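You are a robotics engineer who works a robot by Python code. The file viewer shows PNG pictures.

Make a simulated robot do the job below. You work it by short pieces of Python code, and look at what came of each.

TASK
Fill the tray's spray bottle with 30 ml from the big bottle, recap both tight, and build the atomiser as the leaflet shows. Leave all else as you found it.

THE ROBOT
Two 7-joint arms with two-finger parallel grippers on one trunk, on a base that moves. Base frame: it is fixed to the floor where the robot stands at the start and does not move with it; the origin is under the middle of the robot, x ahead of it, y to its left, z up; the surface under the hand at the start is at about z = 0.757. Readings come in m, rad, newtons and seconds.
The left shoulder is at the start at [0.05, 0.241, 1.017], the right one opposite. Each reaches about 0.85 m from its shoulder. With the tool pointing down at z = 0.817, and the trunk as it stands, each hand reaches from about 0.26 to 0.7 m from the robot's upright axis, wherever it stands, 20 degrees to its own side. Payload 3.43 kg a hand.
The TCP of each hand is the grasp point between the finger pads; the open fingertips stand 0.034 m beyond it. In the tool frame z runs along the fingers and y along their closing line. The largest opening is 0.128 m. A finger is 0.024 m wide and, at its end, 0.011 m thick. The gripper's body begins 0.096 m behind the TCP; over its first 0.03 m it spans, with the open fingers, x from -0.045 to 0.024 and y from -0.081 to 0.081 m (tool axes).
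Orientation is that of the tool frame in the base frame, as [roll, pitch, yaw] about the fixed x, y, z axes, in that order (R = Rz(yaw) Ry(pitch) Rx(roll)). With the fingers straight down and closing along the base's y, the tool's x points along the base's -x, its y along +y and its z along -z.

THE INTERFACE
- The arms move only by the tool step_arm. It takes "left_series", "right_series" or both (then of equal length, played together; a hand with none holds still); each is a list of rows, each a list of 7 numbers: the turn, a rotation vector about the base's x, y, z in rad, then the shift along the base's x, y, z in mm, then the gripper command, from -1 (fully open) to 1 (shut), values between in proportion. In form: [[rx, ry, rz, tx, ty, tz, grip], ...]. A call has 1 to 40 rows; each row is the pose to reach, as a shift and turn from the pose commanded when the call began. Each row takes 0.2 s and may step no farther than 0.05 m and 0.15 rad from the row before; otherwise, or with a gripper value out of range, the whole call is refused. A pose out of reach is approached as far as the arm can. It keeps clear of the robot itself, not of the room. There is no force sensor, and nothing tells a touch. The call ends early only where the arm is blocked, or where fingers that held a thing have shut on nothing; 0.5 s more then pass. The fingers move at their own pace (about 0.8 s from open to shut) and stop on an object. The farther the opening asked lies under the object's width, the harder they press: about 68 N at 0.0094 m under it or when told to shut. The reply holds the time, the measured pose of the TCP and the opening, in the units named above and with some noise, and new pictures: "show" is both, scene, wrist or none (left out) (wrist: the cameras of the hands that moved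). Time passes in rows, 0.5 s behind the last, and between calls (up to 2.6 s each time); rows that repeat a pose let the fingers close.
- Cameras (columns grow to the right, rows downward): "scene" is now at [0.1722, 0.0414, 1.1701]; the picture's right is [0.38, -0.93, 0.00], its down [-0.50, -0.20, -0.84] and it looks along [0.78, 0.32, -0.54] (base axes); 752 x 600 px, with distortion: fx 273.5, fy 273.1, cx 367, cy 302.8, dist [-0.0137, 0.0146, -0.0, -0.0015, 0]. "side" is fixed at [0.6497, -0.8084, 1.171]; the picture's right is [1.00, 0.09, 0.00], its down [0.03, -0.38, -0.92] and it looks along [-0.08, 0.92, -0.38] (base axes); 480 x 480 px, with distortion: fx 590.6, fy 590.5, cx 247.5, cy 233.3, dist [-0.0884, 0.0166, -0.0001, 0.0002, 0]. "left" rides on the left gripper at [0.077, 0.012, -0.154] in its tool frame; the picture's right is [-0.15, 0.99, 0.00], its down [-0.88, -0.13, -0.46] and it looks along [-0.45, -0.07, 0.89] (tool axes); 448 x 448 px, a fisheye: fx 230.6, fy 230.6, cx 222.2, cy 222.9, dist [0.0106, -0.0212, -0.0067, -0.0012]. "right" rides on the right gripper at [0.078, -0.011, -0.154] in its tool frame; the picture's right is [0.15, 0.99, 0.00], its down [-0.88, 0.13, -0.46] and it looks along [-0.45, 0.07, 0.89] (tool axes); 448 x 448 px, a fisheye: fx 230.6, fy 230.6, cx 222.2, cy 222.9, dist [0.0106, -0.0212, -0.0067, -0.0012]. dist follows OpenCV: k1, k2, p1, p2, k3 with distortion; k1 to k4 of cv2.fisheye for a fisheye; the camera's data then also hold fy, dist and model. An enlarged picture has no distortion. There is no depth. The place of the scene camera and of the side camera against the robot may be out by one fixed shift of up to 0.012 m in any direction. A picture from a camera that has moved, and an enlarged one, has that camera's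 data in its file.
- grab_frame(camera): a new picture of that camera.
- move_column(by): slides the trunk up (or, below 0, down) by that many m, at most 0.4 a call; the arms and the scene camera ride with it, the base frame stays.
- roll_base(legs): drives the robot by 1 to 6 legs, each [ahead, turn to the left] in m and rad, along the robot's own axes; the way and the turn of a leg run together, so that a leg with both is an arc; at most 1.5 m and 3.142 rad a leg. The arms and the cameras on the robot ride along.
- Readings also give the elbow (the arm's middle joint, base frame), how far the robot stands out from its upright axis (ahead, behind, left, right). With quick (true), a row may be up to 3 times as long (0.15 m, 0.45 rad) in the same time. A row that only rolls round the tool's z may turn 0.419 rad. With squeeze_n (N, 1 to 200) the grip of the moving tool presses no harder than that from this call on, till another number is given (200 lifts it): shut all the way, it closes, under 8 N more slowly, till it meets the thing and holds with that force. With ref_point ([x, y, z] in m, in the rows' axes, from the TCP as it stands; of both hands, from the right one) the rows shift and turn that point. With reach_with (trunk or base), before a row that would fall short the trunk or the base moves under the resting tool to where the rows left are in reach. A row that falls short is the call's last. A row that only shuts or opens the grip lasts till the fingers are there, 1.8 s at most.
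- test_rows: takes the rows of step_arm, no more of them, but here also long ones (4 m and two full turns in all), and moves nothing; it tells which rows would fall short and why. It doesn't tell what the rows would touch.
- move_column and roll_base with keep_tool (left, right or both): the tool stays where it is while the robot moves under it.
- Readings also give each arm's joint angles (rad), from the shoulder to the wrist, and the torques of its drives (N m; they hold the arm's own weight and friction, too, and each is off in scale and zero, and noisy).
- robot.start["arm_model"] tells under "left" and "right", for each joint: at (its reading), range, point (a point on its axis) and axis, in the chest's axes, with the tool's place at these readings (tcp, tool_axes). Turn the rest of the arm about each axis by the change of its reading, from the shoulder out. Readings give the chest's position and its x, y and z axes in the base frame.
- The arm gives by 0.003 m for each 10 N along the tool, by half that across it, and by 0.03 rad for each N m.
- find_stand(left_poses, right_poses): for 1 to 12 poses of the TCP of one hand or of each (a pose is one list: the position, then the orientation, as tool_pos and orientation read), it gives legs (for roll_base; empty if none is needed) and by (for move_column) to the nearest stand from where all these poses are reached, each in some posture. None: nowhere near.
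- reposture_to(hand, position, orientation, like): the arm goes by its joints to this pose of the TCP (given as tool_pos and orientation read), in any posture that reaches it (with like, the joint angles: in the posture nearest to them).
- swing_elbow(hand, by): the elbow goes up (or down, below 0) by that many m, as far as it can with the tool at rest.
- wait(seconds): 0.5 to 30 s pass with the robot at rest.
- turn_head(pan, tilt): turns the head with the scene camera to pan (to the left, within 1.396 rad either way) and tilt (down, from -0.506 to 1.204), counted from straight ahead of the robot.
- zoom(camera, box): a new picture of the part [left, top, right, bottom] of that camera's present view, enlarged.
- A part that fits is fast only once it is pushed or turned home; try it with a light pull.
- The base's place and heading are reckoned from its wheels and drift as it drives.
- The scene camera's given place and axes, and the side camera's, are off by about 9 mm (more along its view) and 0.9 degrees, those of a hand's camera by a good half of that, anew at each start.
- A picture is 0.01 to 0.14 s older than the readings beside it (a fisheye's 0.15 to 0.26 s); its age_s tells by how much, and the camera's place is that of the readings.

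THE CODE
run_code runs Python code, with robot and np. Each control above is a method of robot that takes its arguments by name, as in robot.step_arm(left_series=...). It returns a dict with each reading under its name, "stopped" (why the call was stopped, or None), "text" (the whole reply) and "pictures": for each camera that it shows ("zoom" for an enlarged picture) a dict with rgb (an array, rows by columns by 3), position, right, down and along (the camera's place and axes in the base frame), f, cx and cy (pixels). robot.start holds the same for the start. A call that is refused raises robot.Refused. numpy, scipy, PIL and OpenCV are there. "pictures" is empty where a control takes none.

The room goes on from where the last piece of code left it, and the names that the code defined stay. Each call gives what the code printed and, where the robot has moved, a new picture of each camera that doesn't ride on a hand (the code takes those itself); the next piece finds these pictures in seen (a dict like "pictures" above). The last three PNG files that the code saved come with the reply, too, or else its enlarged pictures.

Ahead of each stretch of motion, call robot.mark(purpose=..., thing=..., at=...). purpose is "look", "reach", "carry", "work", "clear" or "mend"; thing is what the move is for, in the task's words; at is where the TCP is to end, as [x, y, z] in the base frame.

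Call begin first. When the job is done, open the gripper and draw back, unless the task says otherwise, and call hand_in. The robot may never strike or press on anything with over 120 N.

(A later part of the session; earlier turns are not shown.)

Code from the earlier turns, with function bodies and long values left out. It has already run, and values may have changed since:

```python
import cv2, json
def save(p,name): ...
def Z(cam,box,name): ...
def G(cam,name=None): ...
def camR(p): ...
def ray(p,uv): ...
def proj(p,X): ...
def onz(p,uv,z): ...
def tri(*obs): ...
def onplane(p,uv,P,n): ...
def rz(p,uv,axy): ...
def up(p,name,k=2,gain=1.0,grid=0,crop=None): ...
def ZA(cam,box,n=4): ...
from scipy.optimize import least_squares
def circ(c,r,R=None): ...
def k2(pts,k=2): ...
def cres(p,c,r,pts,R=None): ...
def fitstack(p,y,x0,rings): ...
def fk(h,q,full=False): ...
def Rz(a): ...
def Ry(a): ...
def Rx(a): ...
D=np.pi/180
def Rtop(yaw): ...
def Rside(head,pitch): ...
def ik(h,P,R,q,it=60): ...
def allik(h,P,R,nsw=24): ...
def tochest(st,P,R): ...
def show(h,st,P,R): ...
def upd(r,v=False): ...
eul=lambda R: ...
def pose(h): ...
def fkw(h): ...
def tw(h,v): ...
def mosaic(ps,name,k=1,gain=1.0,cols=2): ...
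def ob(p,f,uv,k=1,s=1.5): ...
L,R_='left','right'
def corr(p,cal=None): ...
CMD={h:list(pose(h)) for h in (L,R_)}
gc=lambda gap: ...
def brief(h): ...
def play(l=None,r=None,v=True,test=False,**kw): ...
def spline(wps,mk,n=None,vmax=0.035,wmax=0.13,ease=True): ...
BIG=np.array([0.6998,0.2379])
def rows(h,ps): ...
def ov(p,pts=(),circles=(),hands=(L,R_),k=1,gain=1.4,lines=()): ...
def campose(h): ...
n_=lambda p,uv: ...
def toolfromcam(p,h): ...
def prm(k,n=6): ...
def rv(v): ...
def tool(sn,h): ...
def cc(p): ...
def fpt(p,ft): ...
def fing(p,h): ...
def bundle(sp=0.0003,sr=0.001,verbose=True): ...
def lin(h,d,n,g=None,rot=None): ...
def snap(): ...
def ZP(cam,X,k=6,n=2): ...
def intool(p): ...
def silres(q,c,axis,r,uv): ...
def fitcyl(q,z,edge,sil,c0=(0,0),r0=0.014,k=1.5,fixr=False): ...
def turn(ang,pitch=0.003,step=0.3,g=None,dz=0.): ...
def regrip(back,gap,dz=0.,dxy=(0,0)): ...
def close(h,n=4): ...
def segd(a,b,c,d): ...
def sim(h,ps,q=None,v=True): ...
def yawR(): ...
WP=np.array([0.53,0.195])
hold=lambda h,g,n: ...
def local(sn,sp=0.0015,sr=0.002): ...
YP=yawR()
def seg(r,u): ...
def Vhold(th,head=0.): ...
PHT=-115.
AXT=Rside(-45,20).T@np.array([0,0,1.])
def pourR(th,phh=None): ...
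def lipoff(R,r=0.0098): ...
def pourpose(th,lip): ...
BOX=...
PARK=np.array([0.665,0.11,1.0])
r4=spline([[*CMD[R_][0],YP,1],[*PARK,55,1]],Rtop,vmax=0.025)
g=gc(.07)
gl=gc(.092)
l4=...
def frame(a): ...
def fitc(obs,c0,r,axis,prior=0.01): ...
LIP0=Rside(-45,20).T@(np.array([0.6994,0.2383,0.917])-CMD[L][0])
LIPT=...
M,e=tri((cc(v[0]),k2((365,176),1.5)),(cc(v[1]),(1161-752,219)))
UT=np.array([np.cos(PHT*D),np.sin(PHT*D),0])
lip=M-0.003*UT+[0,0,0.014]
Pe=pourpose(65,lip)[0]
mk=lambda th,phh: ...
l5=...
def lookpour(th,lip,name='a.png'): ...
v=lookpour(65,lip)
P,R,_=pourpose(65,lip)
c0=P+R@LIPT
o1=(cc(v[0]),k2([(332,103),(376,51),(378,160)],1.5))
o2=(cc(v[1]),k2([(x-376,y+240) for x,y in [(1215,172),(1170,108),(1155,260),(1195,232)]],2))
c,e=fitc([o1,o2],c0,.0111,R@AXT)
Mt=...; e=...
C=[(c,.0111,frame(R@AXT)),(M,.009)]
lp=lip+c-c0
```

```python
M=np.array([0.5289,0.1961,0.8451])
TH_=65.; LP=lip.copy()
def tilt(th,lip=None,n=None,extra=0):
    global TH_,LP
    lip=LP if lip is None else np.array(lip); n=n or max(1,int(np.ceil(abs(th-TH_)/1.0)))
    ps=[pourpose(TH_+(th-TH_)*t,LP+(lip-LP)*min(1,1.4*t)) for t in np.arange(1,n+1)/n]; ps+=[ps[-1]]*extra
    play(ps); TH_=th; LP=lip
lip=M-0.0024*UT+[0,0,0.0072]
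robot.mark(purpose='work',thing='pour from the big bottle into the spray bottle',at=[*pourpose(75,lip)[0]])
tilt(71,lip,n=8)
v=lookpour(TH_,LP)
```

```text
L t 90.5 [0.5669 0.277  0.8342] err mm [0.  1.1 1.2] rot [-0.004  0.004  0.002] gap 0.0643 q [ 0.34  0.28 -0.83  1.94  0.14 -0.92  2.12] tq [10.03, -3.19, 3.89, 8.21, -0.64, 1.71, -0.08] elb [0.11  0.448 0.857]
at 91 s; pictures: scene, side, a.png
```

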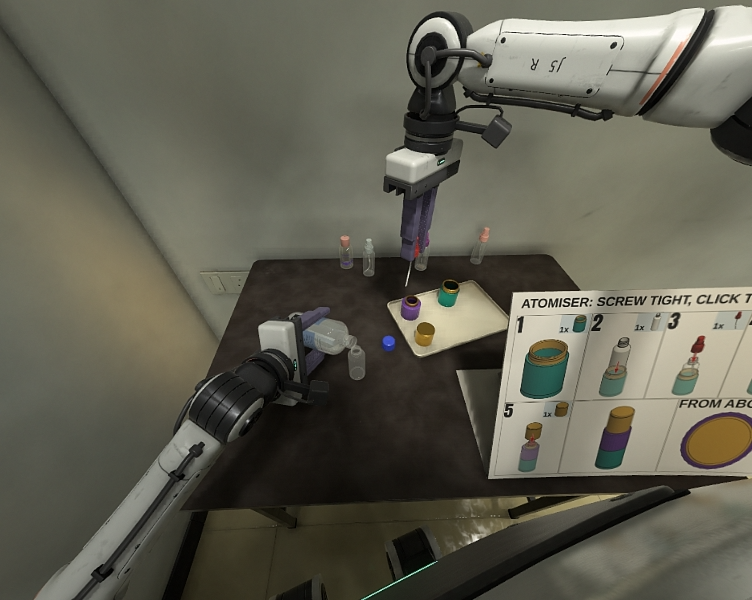

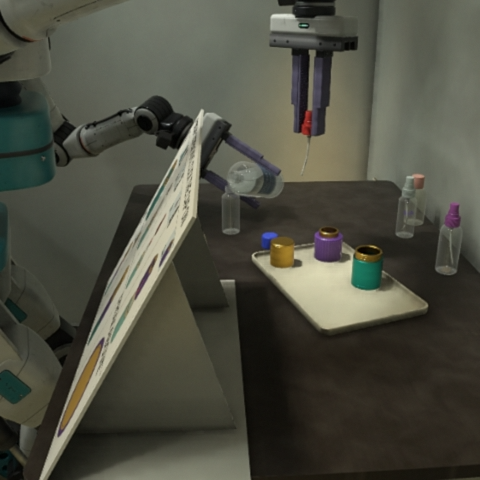

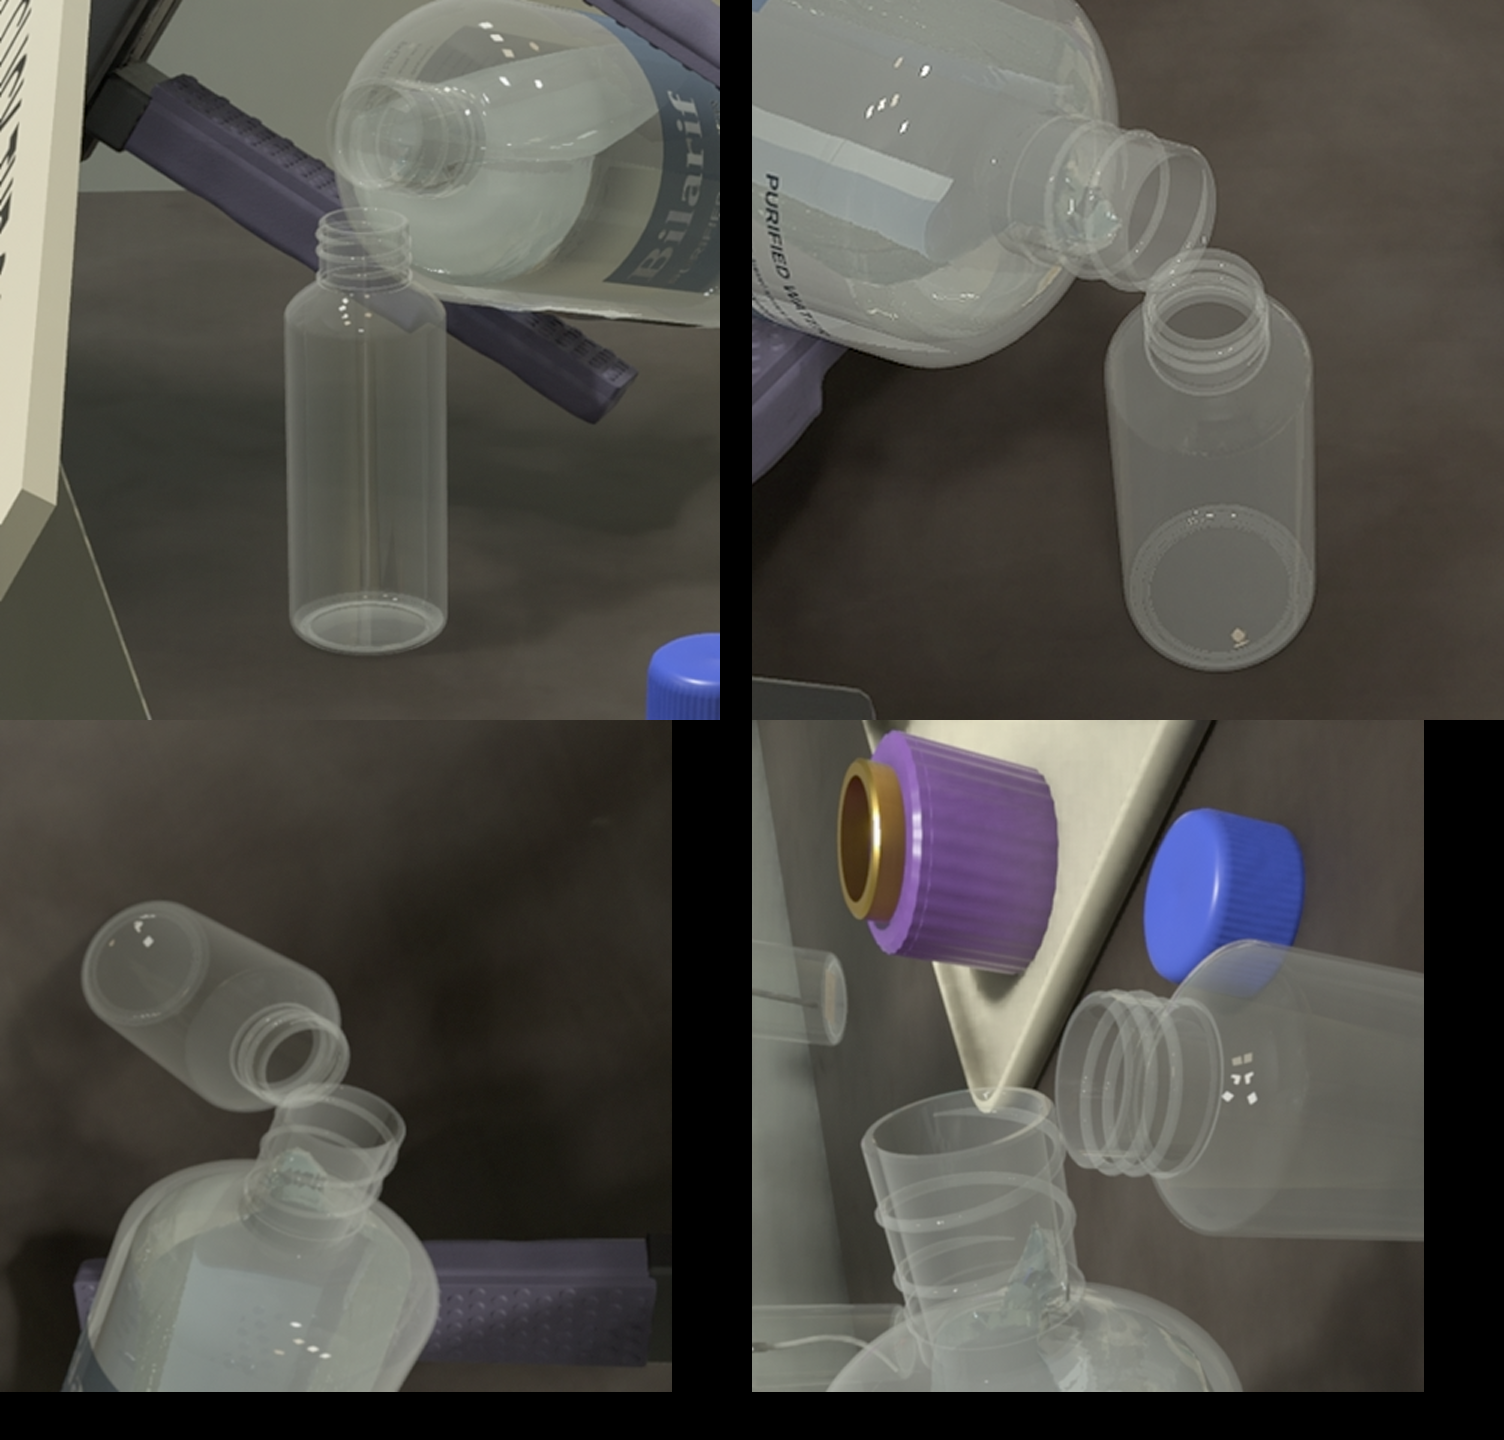

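```python
tilt(74,M-0.0024*UT+[0,0,0.0064],n=4)
v=lookpour(TH_,LP)
```

```text
L t 92.0 [0.5664 0.2769 0.8386] err mm [-0.9  0.2  1.9] rot [-0.004  0.005  0.004] gap 0.0643 q [ 0.34  0.27 -0.84  1.95  0.1  -0.94  2.1 ] tq [10.91, -2.92, 4.49, 8.38, -0.52, 1.56, -0.07] elb [0.113 0.448 0.857]
at 93 s; pictures: scene, side, a.png
```

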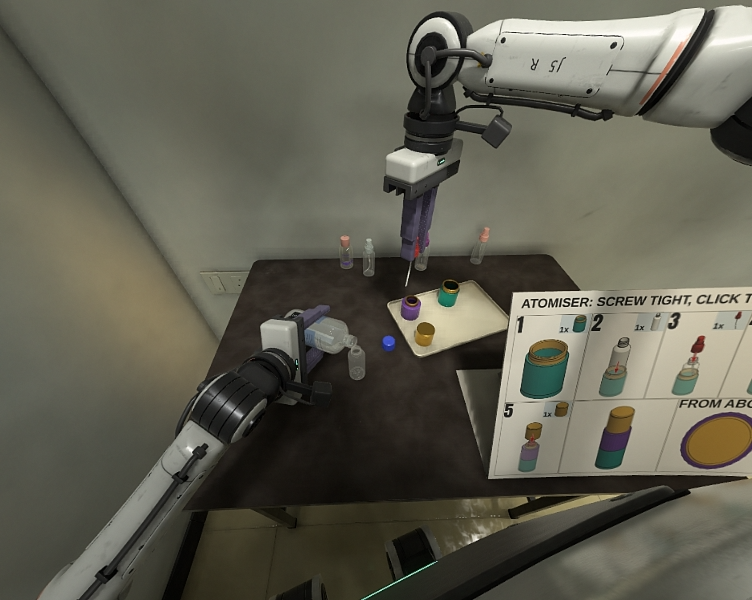

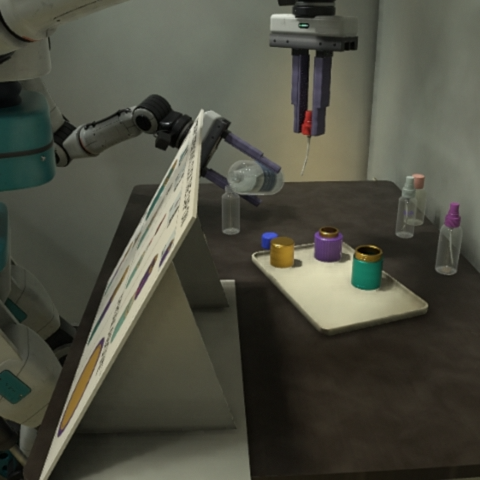

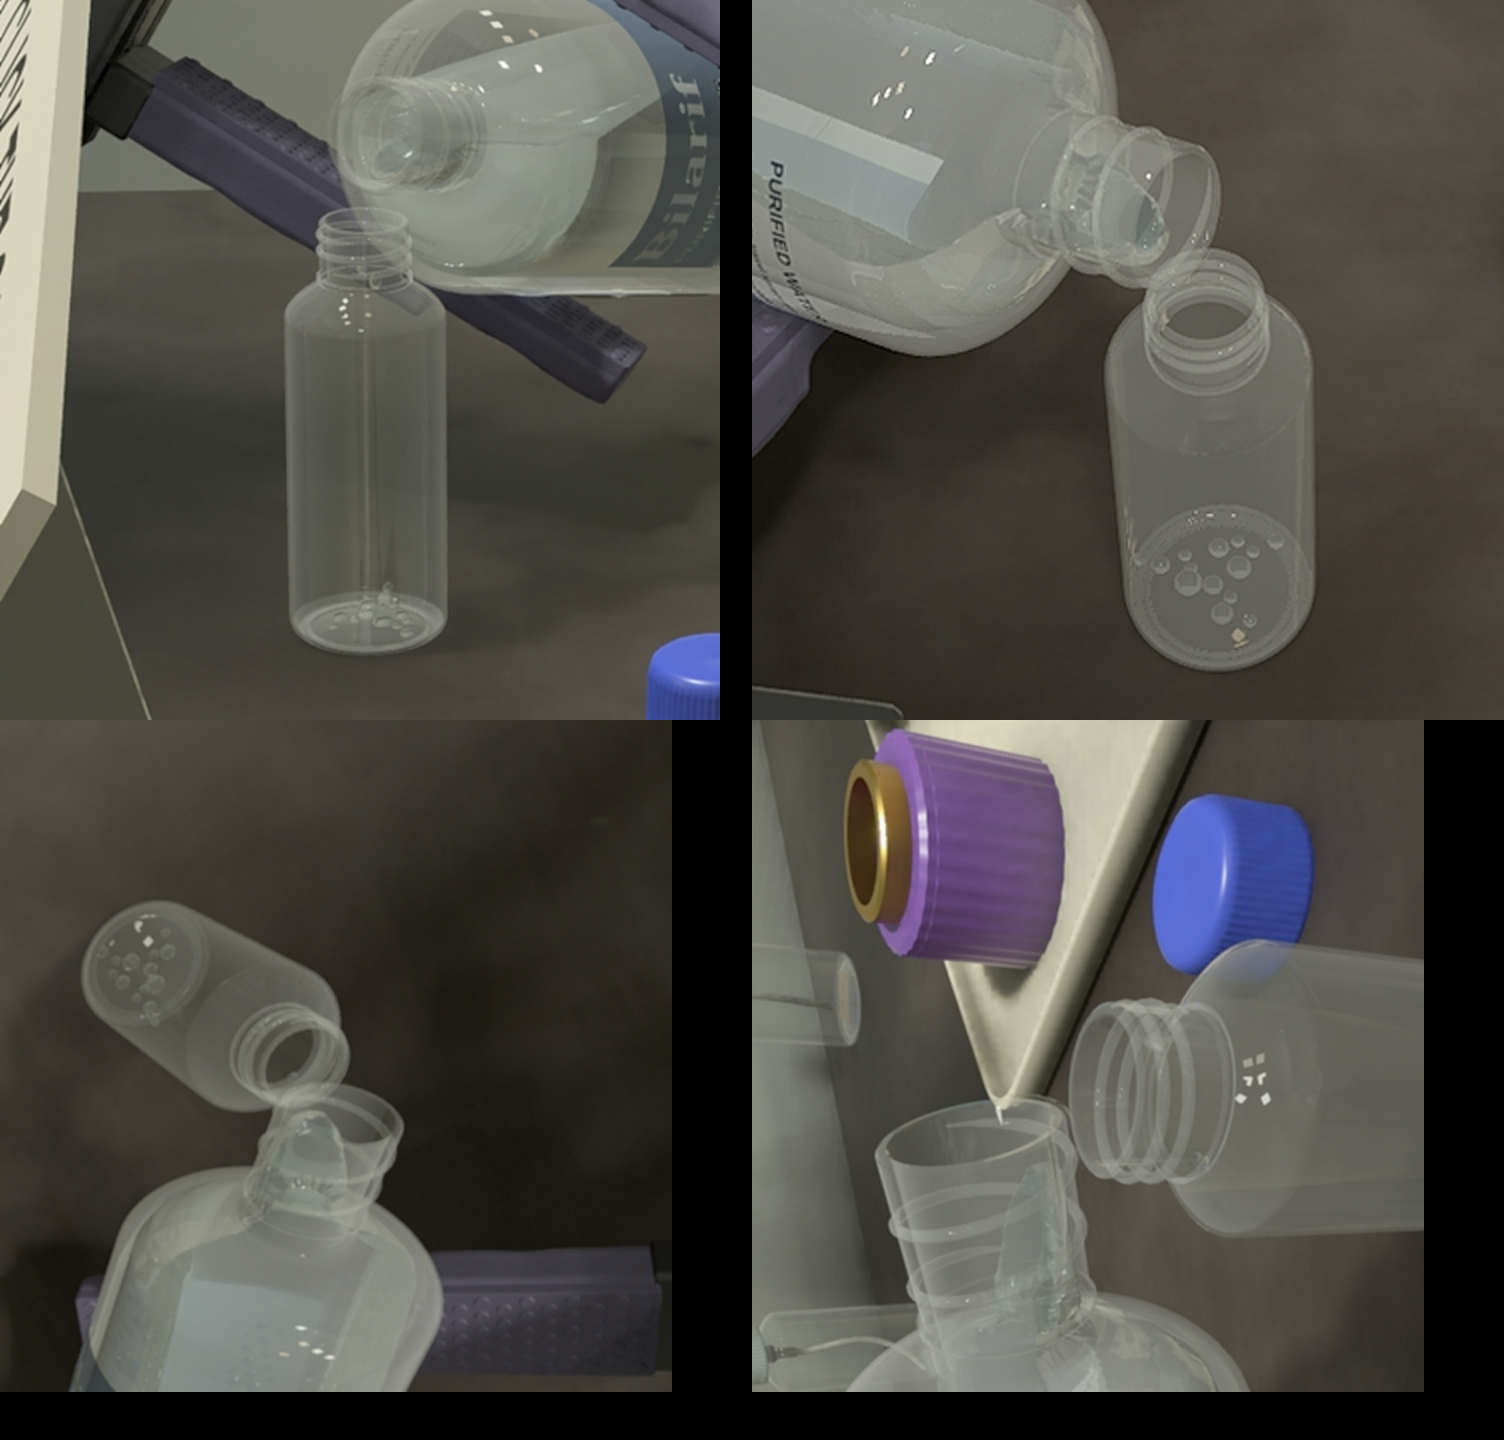

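```python
P,R,_=pourpose(TH_,LP); c0=P+R@LIPT
o1=(cc(v[0]),k2([(328,135),(376,80),(378,190)],1.5)); o2=(cc(v[1]),k2([(x-376,y+240) for x,y in [(1221,195),(1180,138),(1155,288)]],2))
c,e=fitc([o1,o2],c0,.0111,R@AXT); print(c,c-c0,e,'lip-mouth',LP+c-c0-M)
Mt,e=fitc([(intool(v[3]),k2([(1069-752,1095-720),(1110-752,1001-720),(1103-752,1178-720)],1.5))],R.T@(M-P),.009,R.T@[0,0,1.],.001); print('hand err by left cam',M-(P+R@Mt),e)
w=[ZP('left',M+[0,0,-0.003],6),ZP('side',M,6)]
mosaic([ov(w[0],hands=(),k=2,gain=1.2),ov(w[1],hands=(),k=4,gain=1.2)[560:1456,512:1408]],'a.png')
```

```text
[0.5314 0.2009 0.862 ] [0.0003 0.0002 0.001 ] 1.21 lip-mouth [0.0013 0.0024 0.0074]
hand err by left cam [ 0.     -0.0007  0.0009] 0.49
at 93 s; pictures: a.png
```

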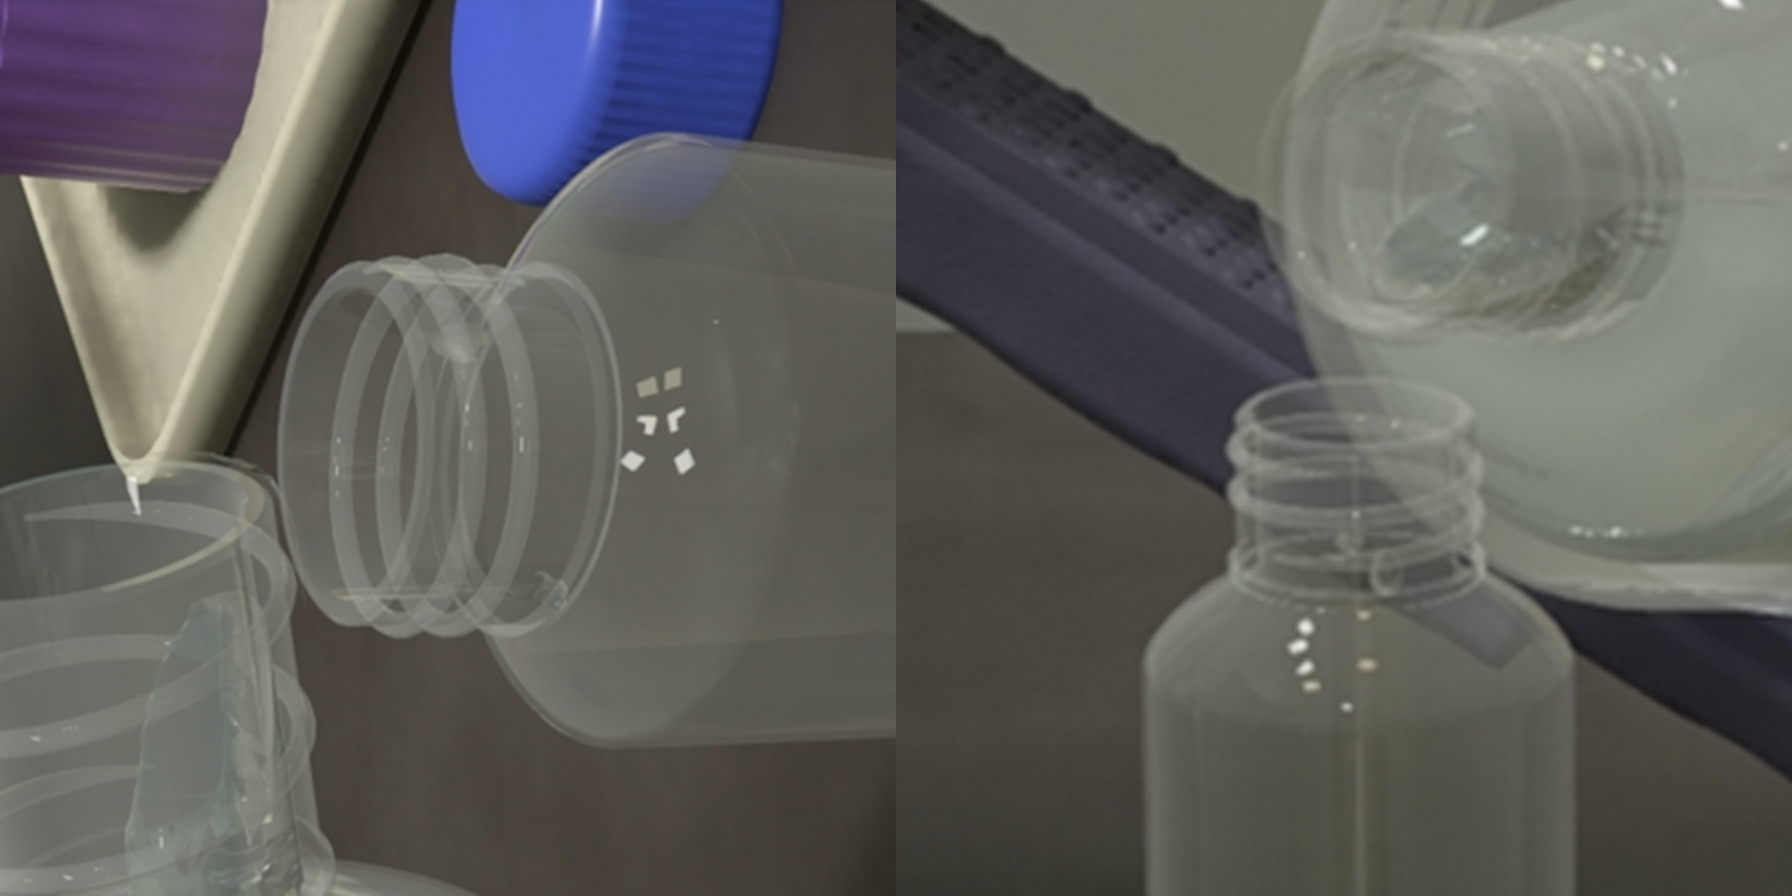

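```python
tilt(75,M-0.0018*UT+[0,0,0.0054],n=4,extra=3)
v=lookpour(TH_,LP)
```

```text
L t 94.3 [0.5662 0.2769 0.839 ] err mm [-0.9  0.6  1.8] rot [-0.002 -0.001  0.003] gap 0.0643 q [ 0.33  0.27 -0.84  1.95  0.07 -0.93  2.1 ] tq [10.22, -2.84, 4.13, 8.11, -0.65, 1.61, -0.03] elb [0.109 0.448 0.854]
at 96 s; pictures: scene, side, a.png
```

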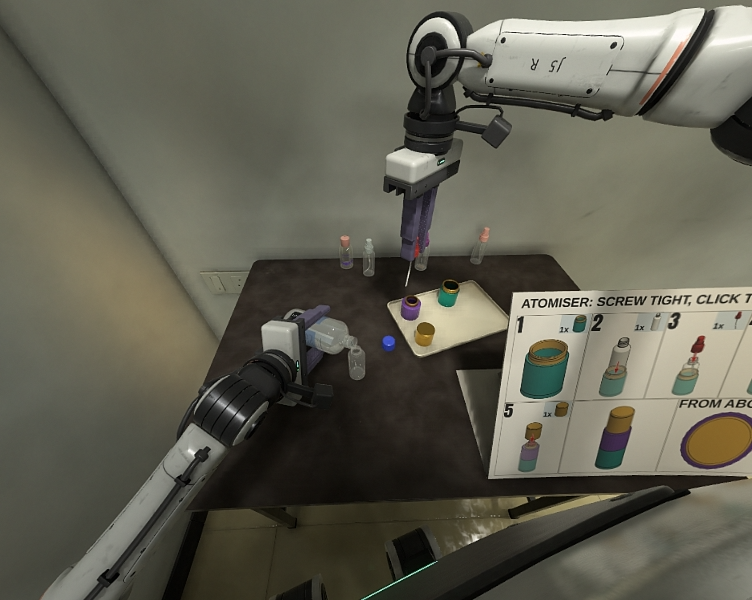

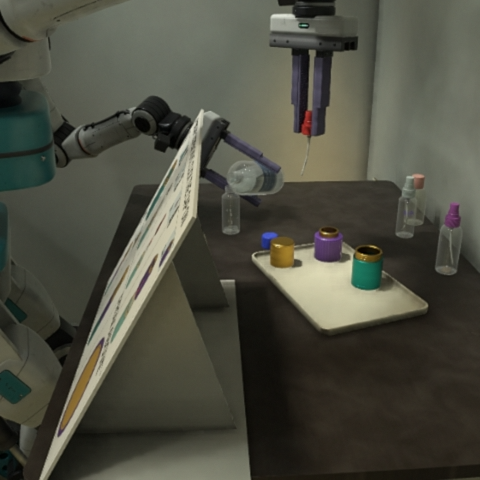

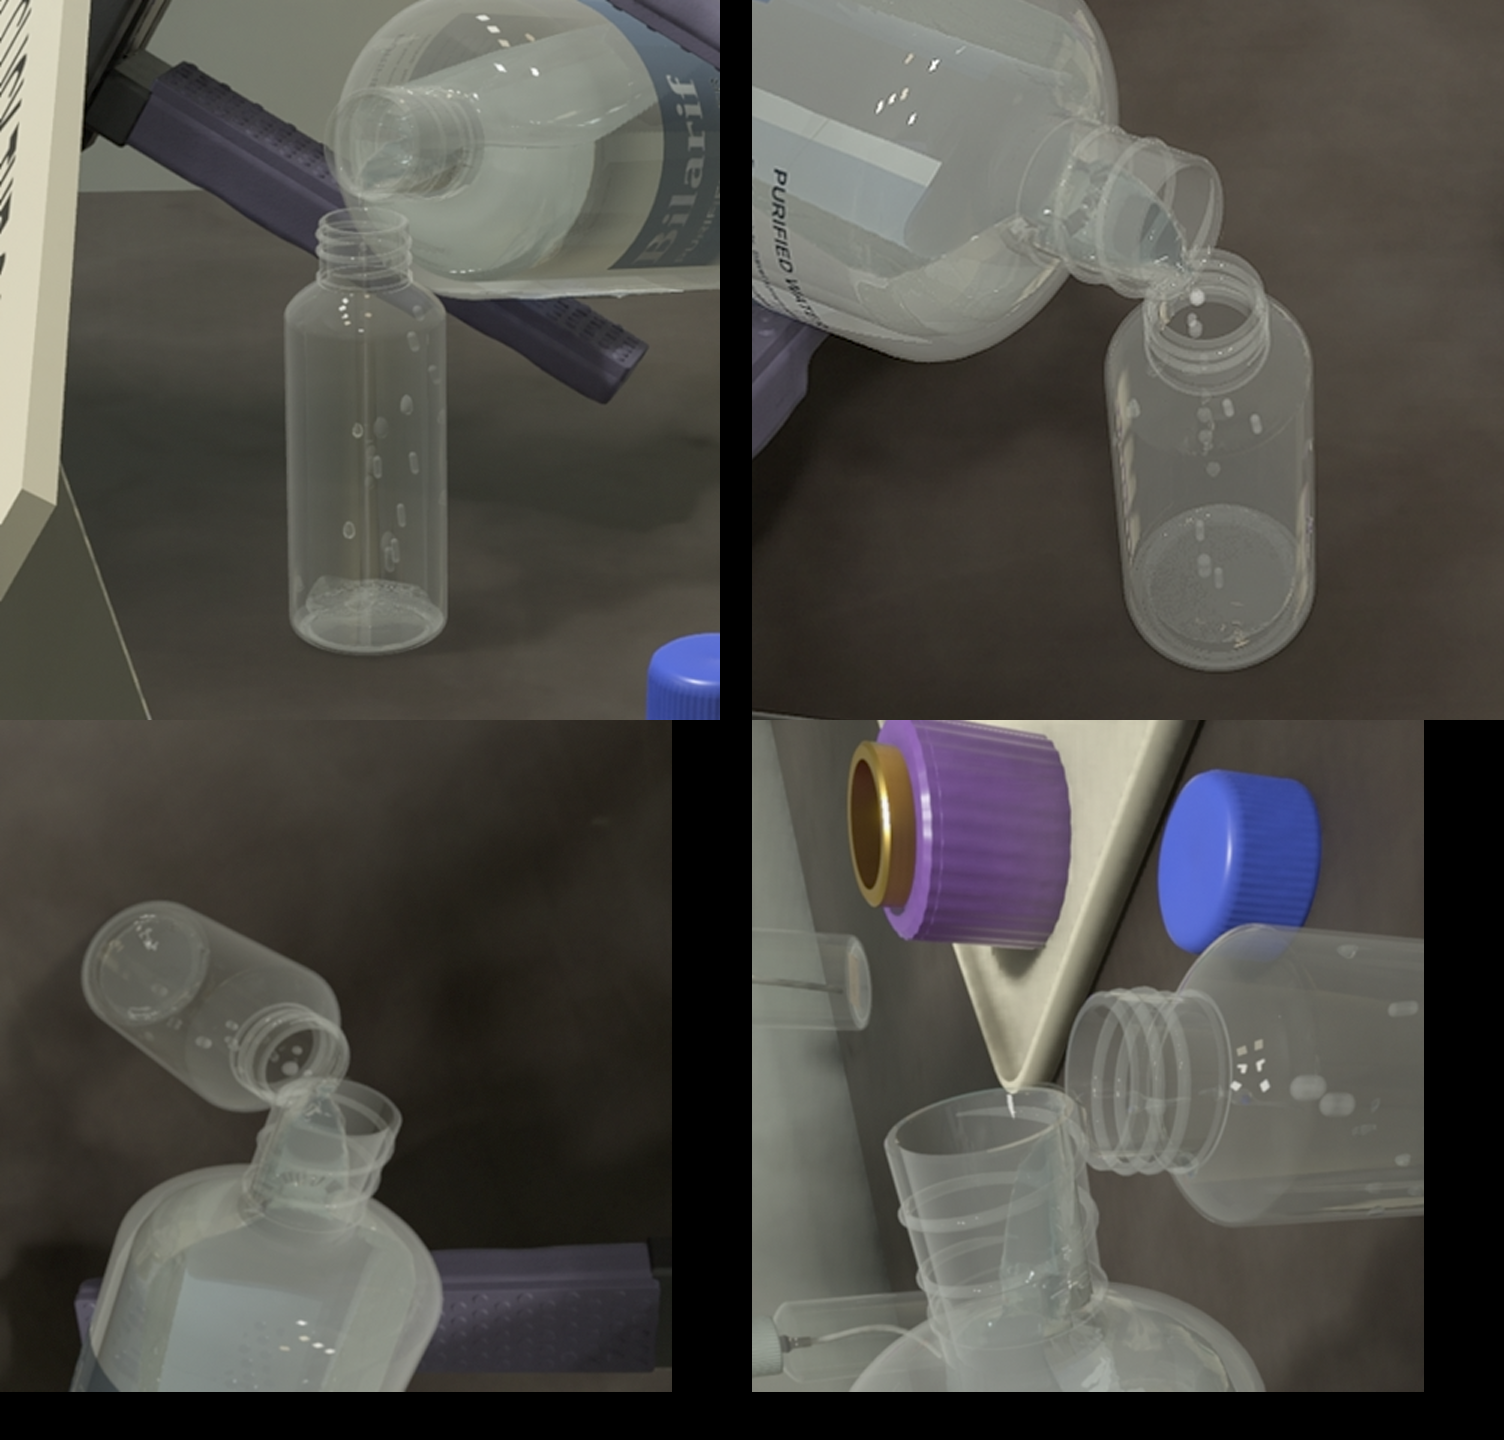

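```python
ZB=0.7565; RI=0.0154
zml=lambda ml: ZB+0.0014+ml*1e-6/(np.pi*RI**2)
def scale(p,k=2,gain=1.0,xy=None):
    xy=M[:2] if xy is None else xy
    a=np.asarray(p['rgb']).astype(float); a=np.clip((a-25)*2.2*gain,0,255).astype(np.uint8); a=cv2.resize(a,None,fx=k,fy=k,interpolation=cv2.INTER_CUBIC); q=cc(p)
    d=xy-np.array(q['position'])[:2]; d/=np.linalg.norm(d); r=np.array([d[1],-d[0]])
    for ml in range(0,45,5):
        for s in (-1,1):
            u=(proj(q,[[*(xy+s*r*w),zml(ml)] for w in (.0175,.021)])+.5)*k-.5
            cv2.line(a,tuple(int(round(x)) for x in u[0]),tuple(int(round(x)) for x in u[1]),(255,255,0) if ml!=30 else (255,0,0),1)
        cv2.putText(a,str(ml),(int(u[1][0])+3,int(u[1][1])+4),0,0.45,(255,255,0),1)
    return a
def lk():
    w=[ZP('side',np.r_[WP,0.812],6,1),ZP('scene',M+[0,0,-.01],6,1)]
    mosaic([scale(w[0])[:,200:800],ov(w[1],hands=(),gain=1.3,k=2)[120:1080,452:1052]],'a.png'); return w
tilt(76,n=4,extra=4)
w=lk()
```

```text
L t 100.8 [0.5657 0.2758 0.8387] err mm [-1.5 -0.7 -0.1] rot [-0.002  0.     0.004] gap 0.0643 q [ 0.33  0.26 -0.85  1.96  0.06 -0.94  2.09] tq [10.28, -2.68, 3.98, 7.99, -0.64, 1.6, -0.01] elb [0.11  0.447 0.856]
at 102 s; pictures: scene, side, a.png
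```

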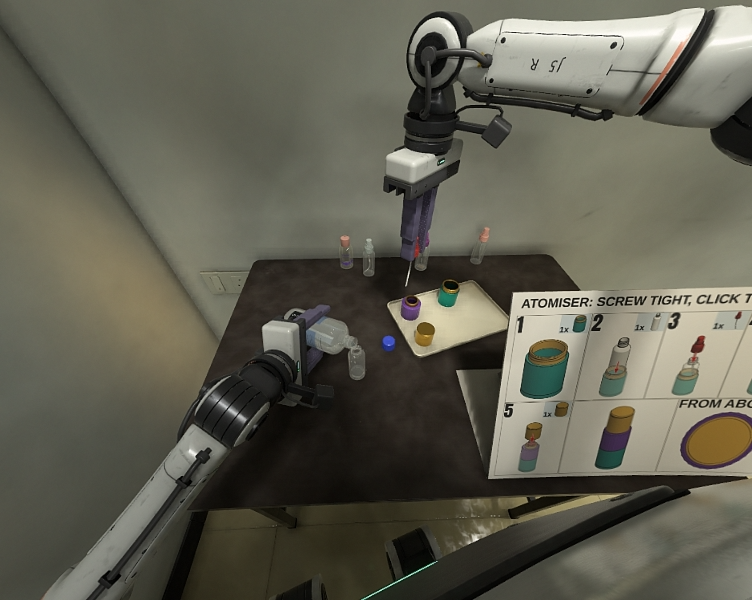

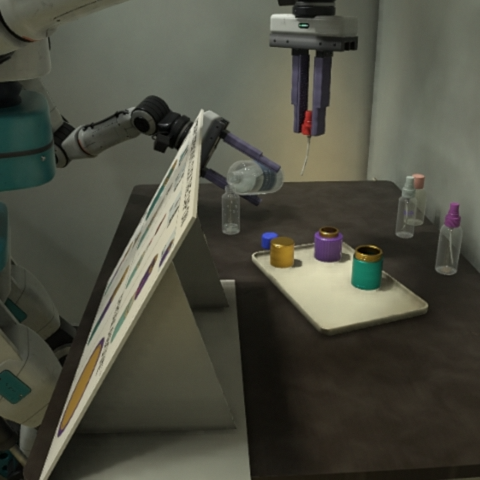

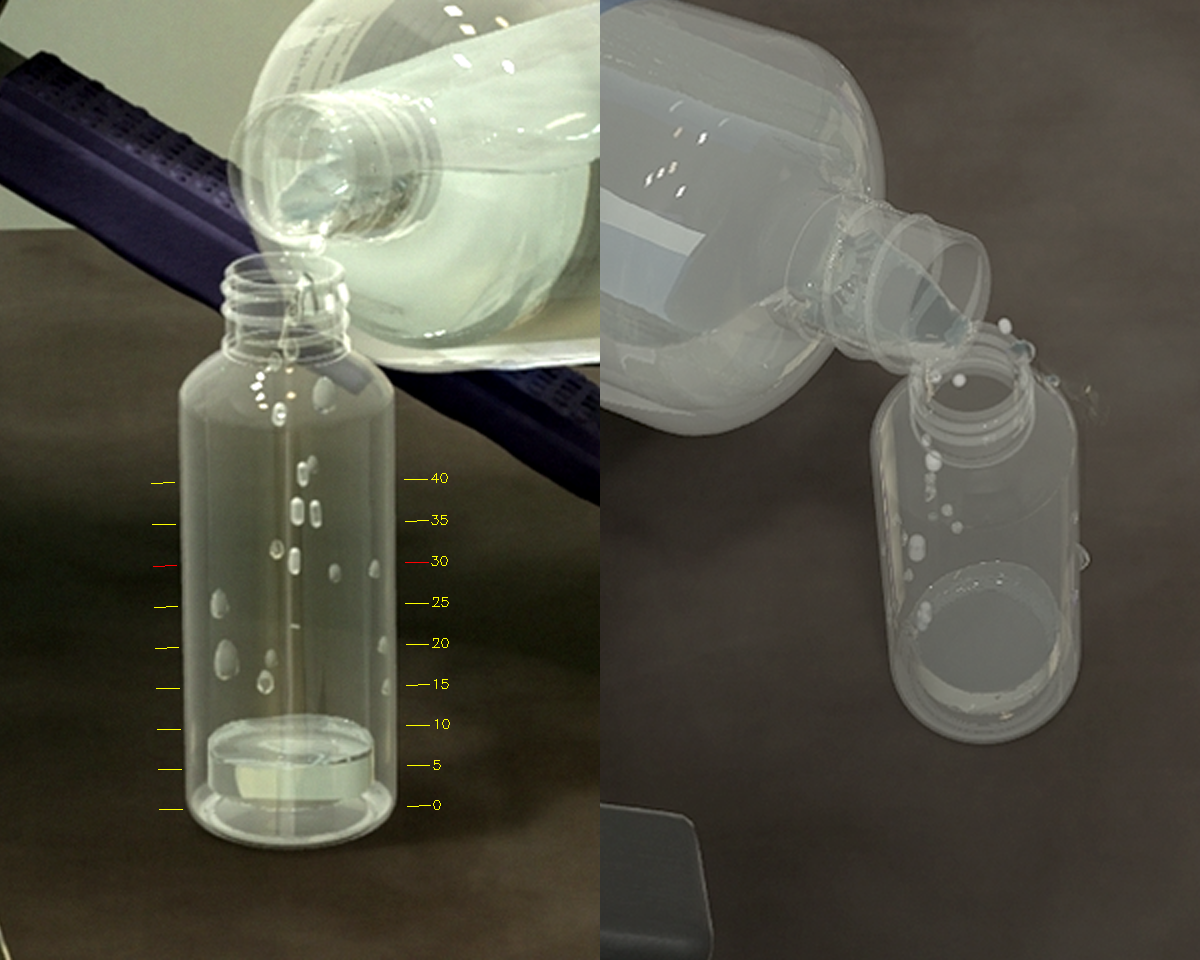

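```python
tilt(76.2,M+0.0012*UT+[0,0,0.006],n=2)
def lk():
    snap_=None
    w=[ZP('side',np.r_[WP,0.812],6,1),ZP('scene',M+[0,0,-.01],6,1),ZP('left',M+[0,0,-.012],3.5,1)]
    mosaic([scale(w[0])[:,200:800],ov(w[1],hands=(),gain=1.3,k=2)[120:1080,452:1052]],'a.png'); mosaic([ov(w[2],hands=(),gain=1.2,k=2)],'b.png',cols=1); return w
w=lk()
```

```text
L t 104.8 [0.5645 0.274  0.8403] err mm [-1.5  0.1  0.6] rot [-0.005  0.002  0.004] gap 0.0643 q [ 0.33  0.26 -0.85  1.96  0.05 -0.94  2.09] tq [9.72, -3.37, 3.76, 7.75, -0.66, 1.6, 0.01] elb [0.109 0.445 0.855]
at 106 s; pictures: scene, side, a.png, b.png
```

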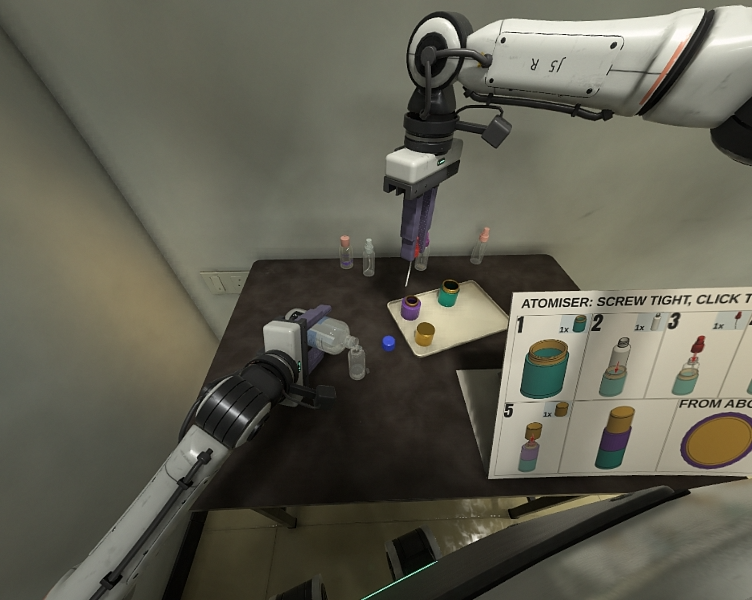

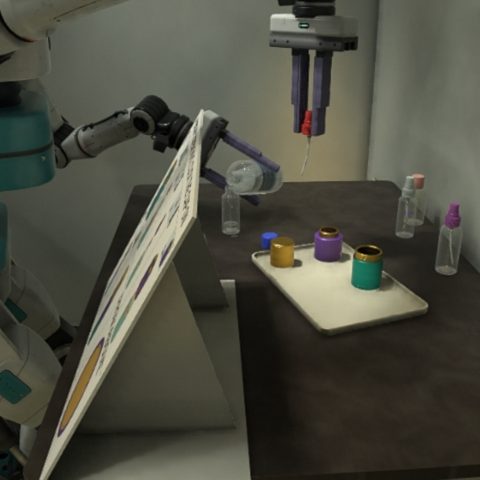

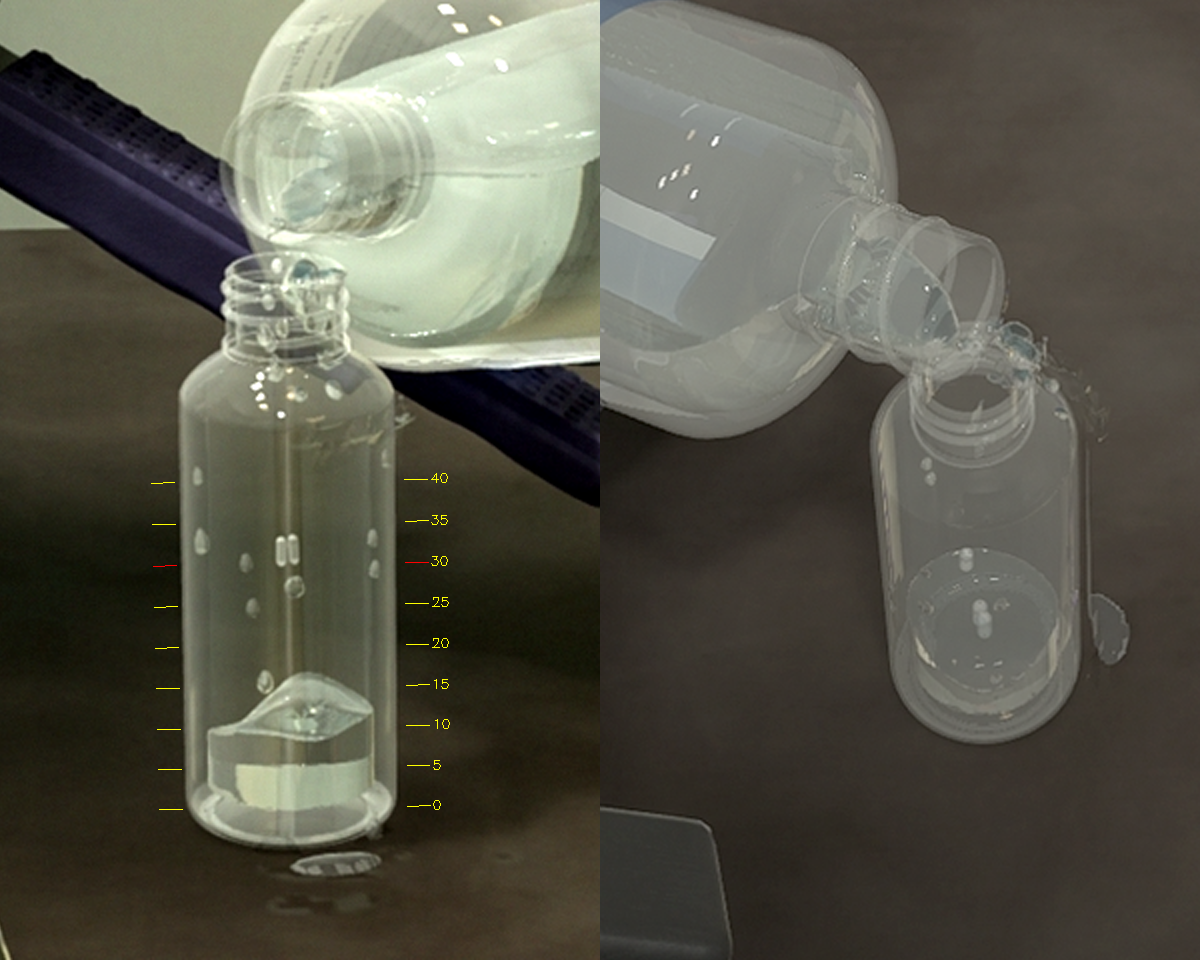

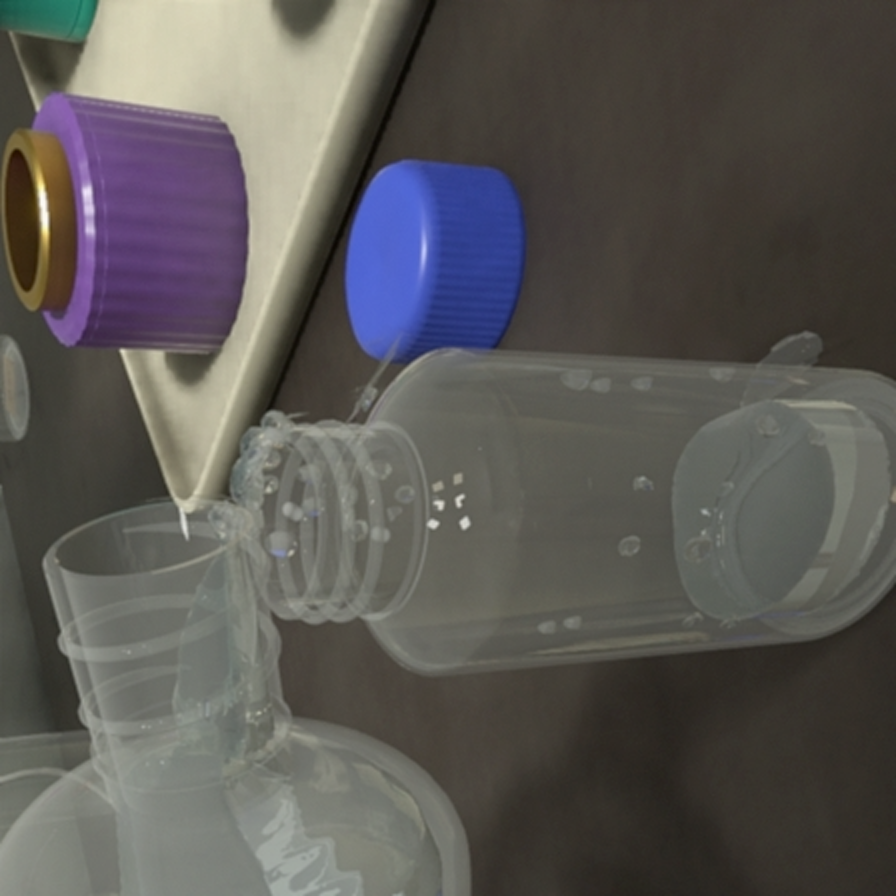

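```python
wprev=w
robot.mark(purpose='mend',thing='stop the pour from the big bottle',at=[*pourpose(72.5,M-0.002*UT+[0,0,0.0068])[0]])
tilt(72.5,M-0.002*UT+[0,0,0.0068],n=3,extra=2)
snap()
w=[ZP('side',np.r_[WP,0.805],6,2),ZP('scene',M+[0,0,-.02],6,2),ZP('left',M+[0,0,-.012],3.5,2),ZP('right',M+[0,0,-.03],6,2)]
mosaic([scale(w[0])[:,200:800],ov(w[1],hands=(),gain=1.3,k=2)[120:1080,452:1052]],'a.png'); mosaic([ov(w[2],hands=(),gain=1.2,k=2),ov(w[3],hands=(),gain=1.2,k=2)],'b.png')
```

```text
L t 107.0 [0.5655 0.2751 0.8361] err mm [-1.4 -0.8  1.2] rot [-0.     0.004  0.003] gap 0.0643 q [ 0.35  0.28 -0.84  1.95  0.12 -0.94  2.12] tq [9.88, -2.83, 4.09, 8.17, -0.66, 1.6, -0.03] elb [0.116 0.45  0.857]
at 108 s; pictures: scene, side, a.png, b.png
```

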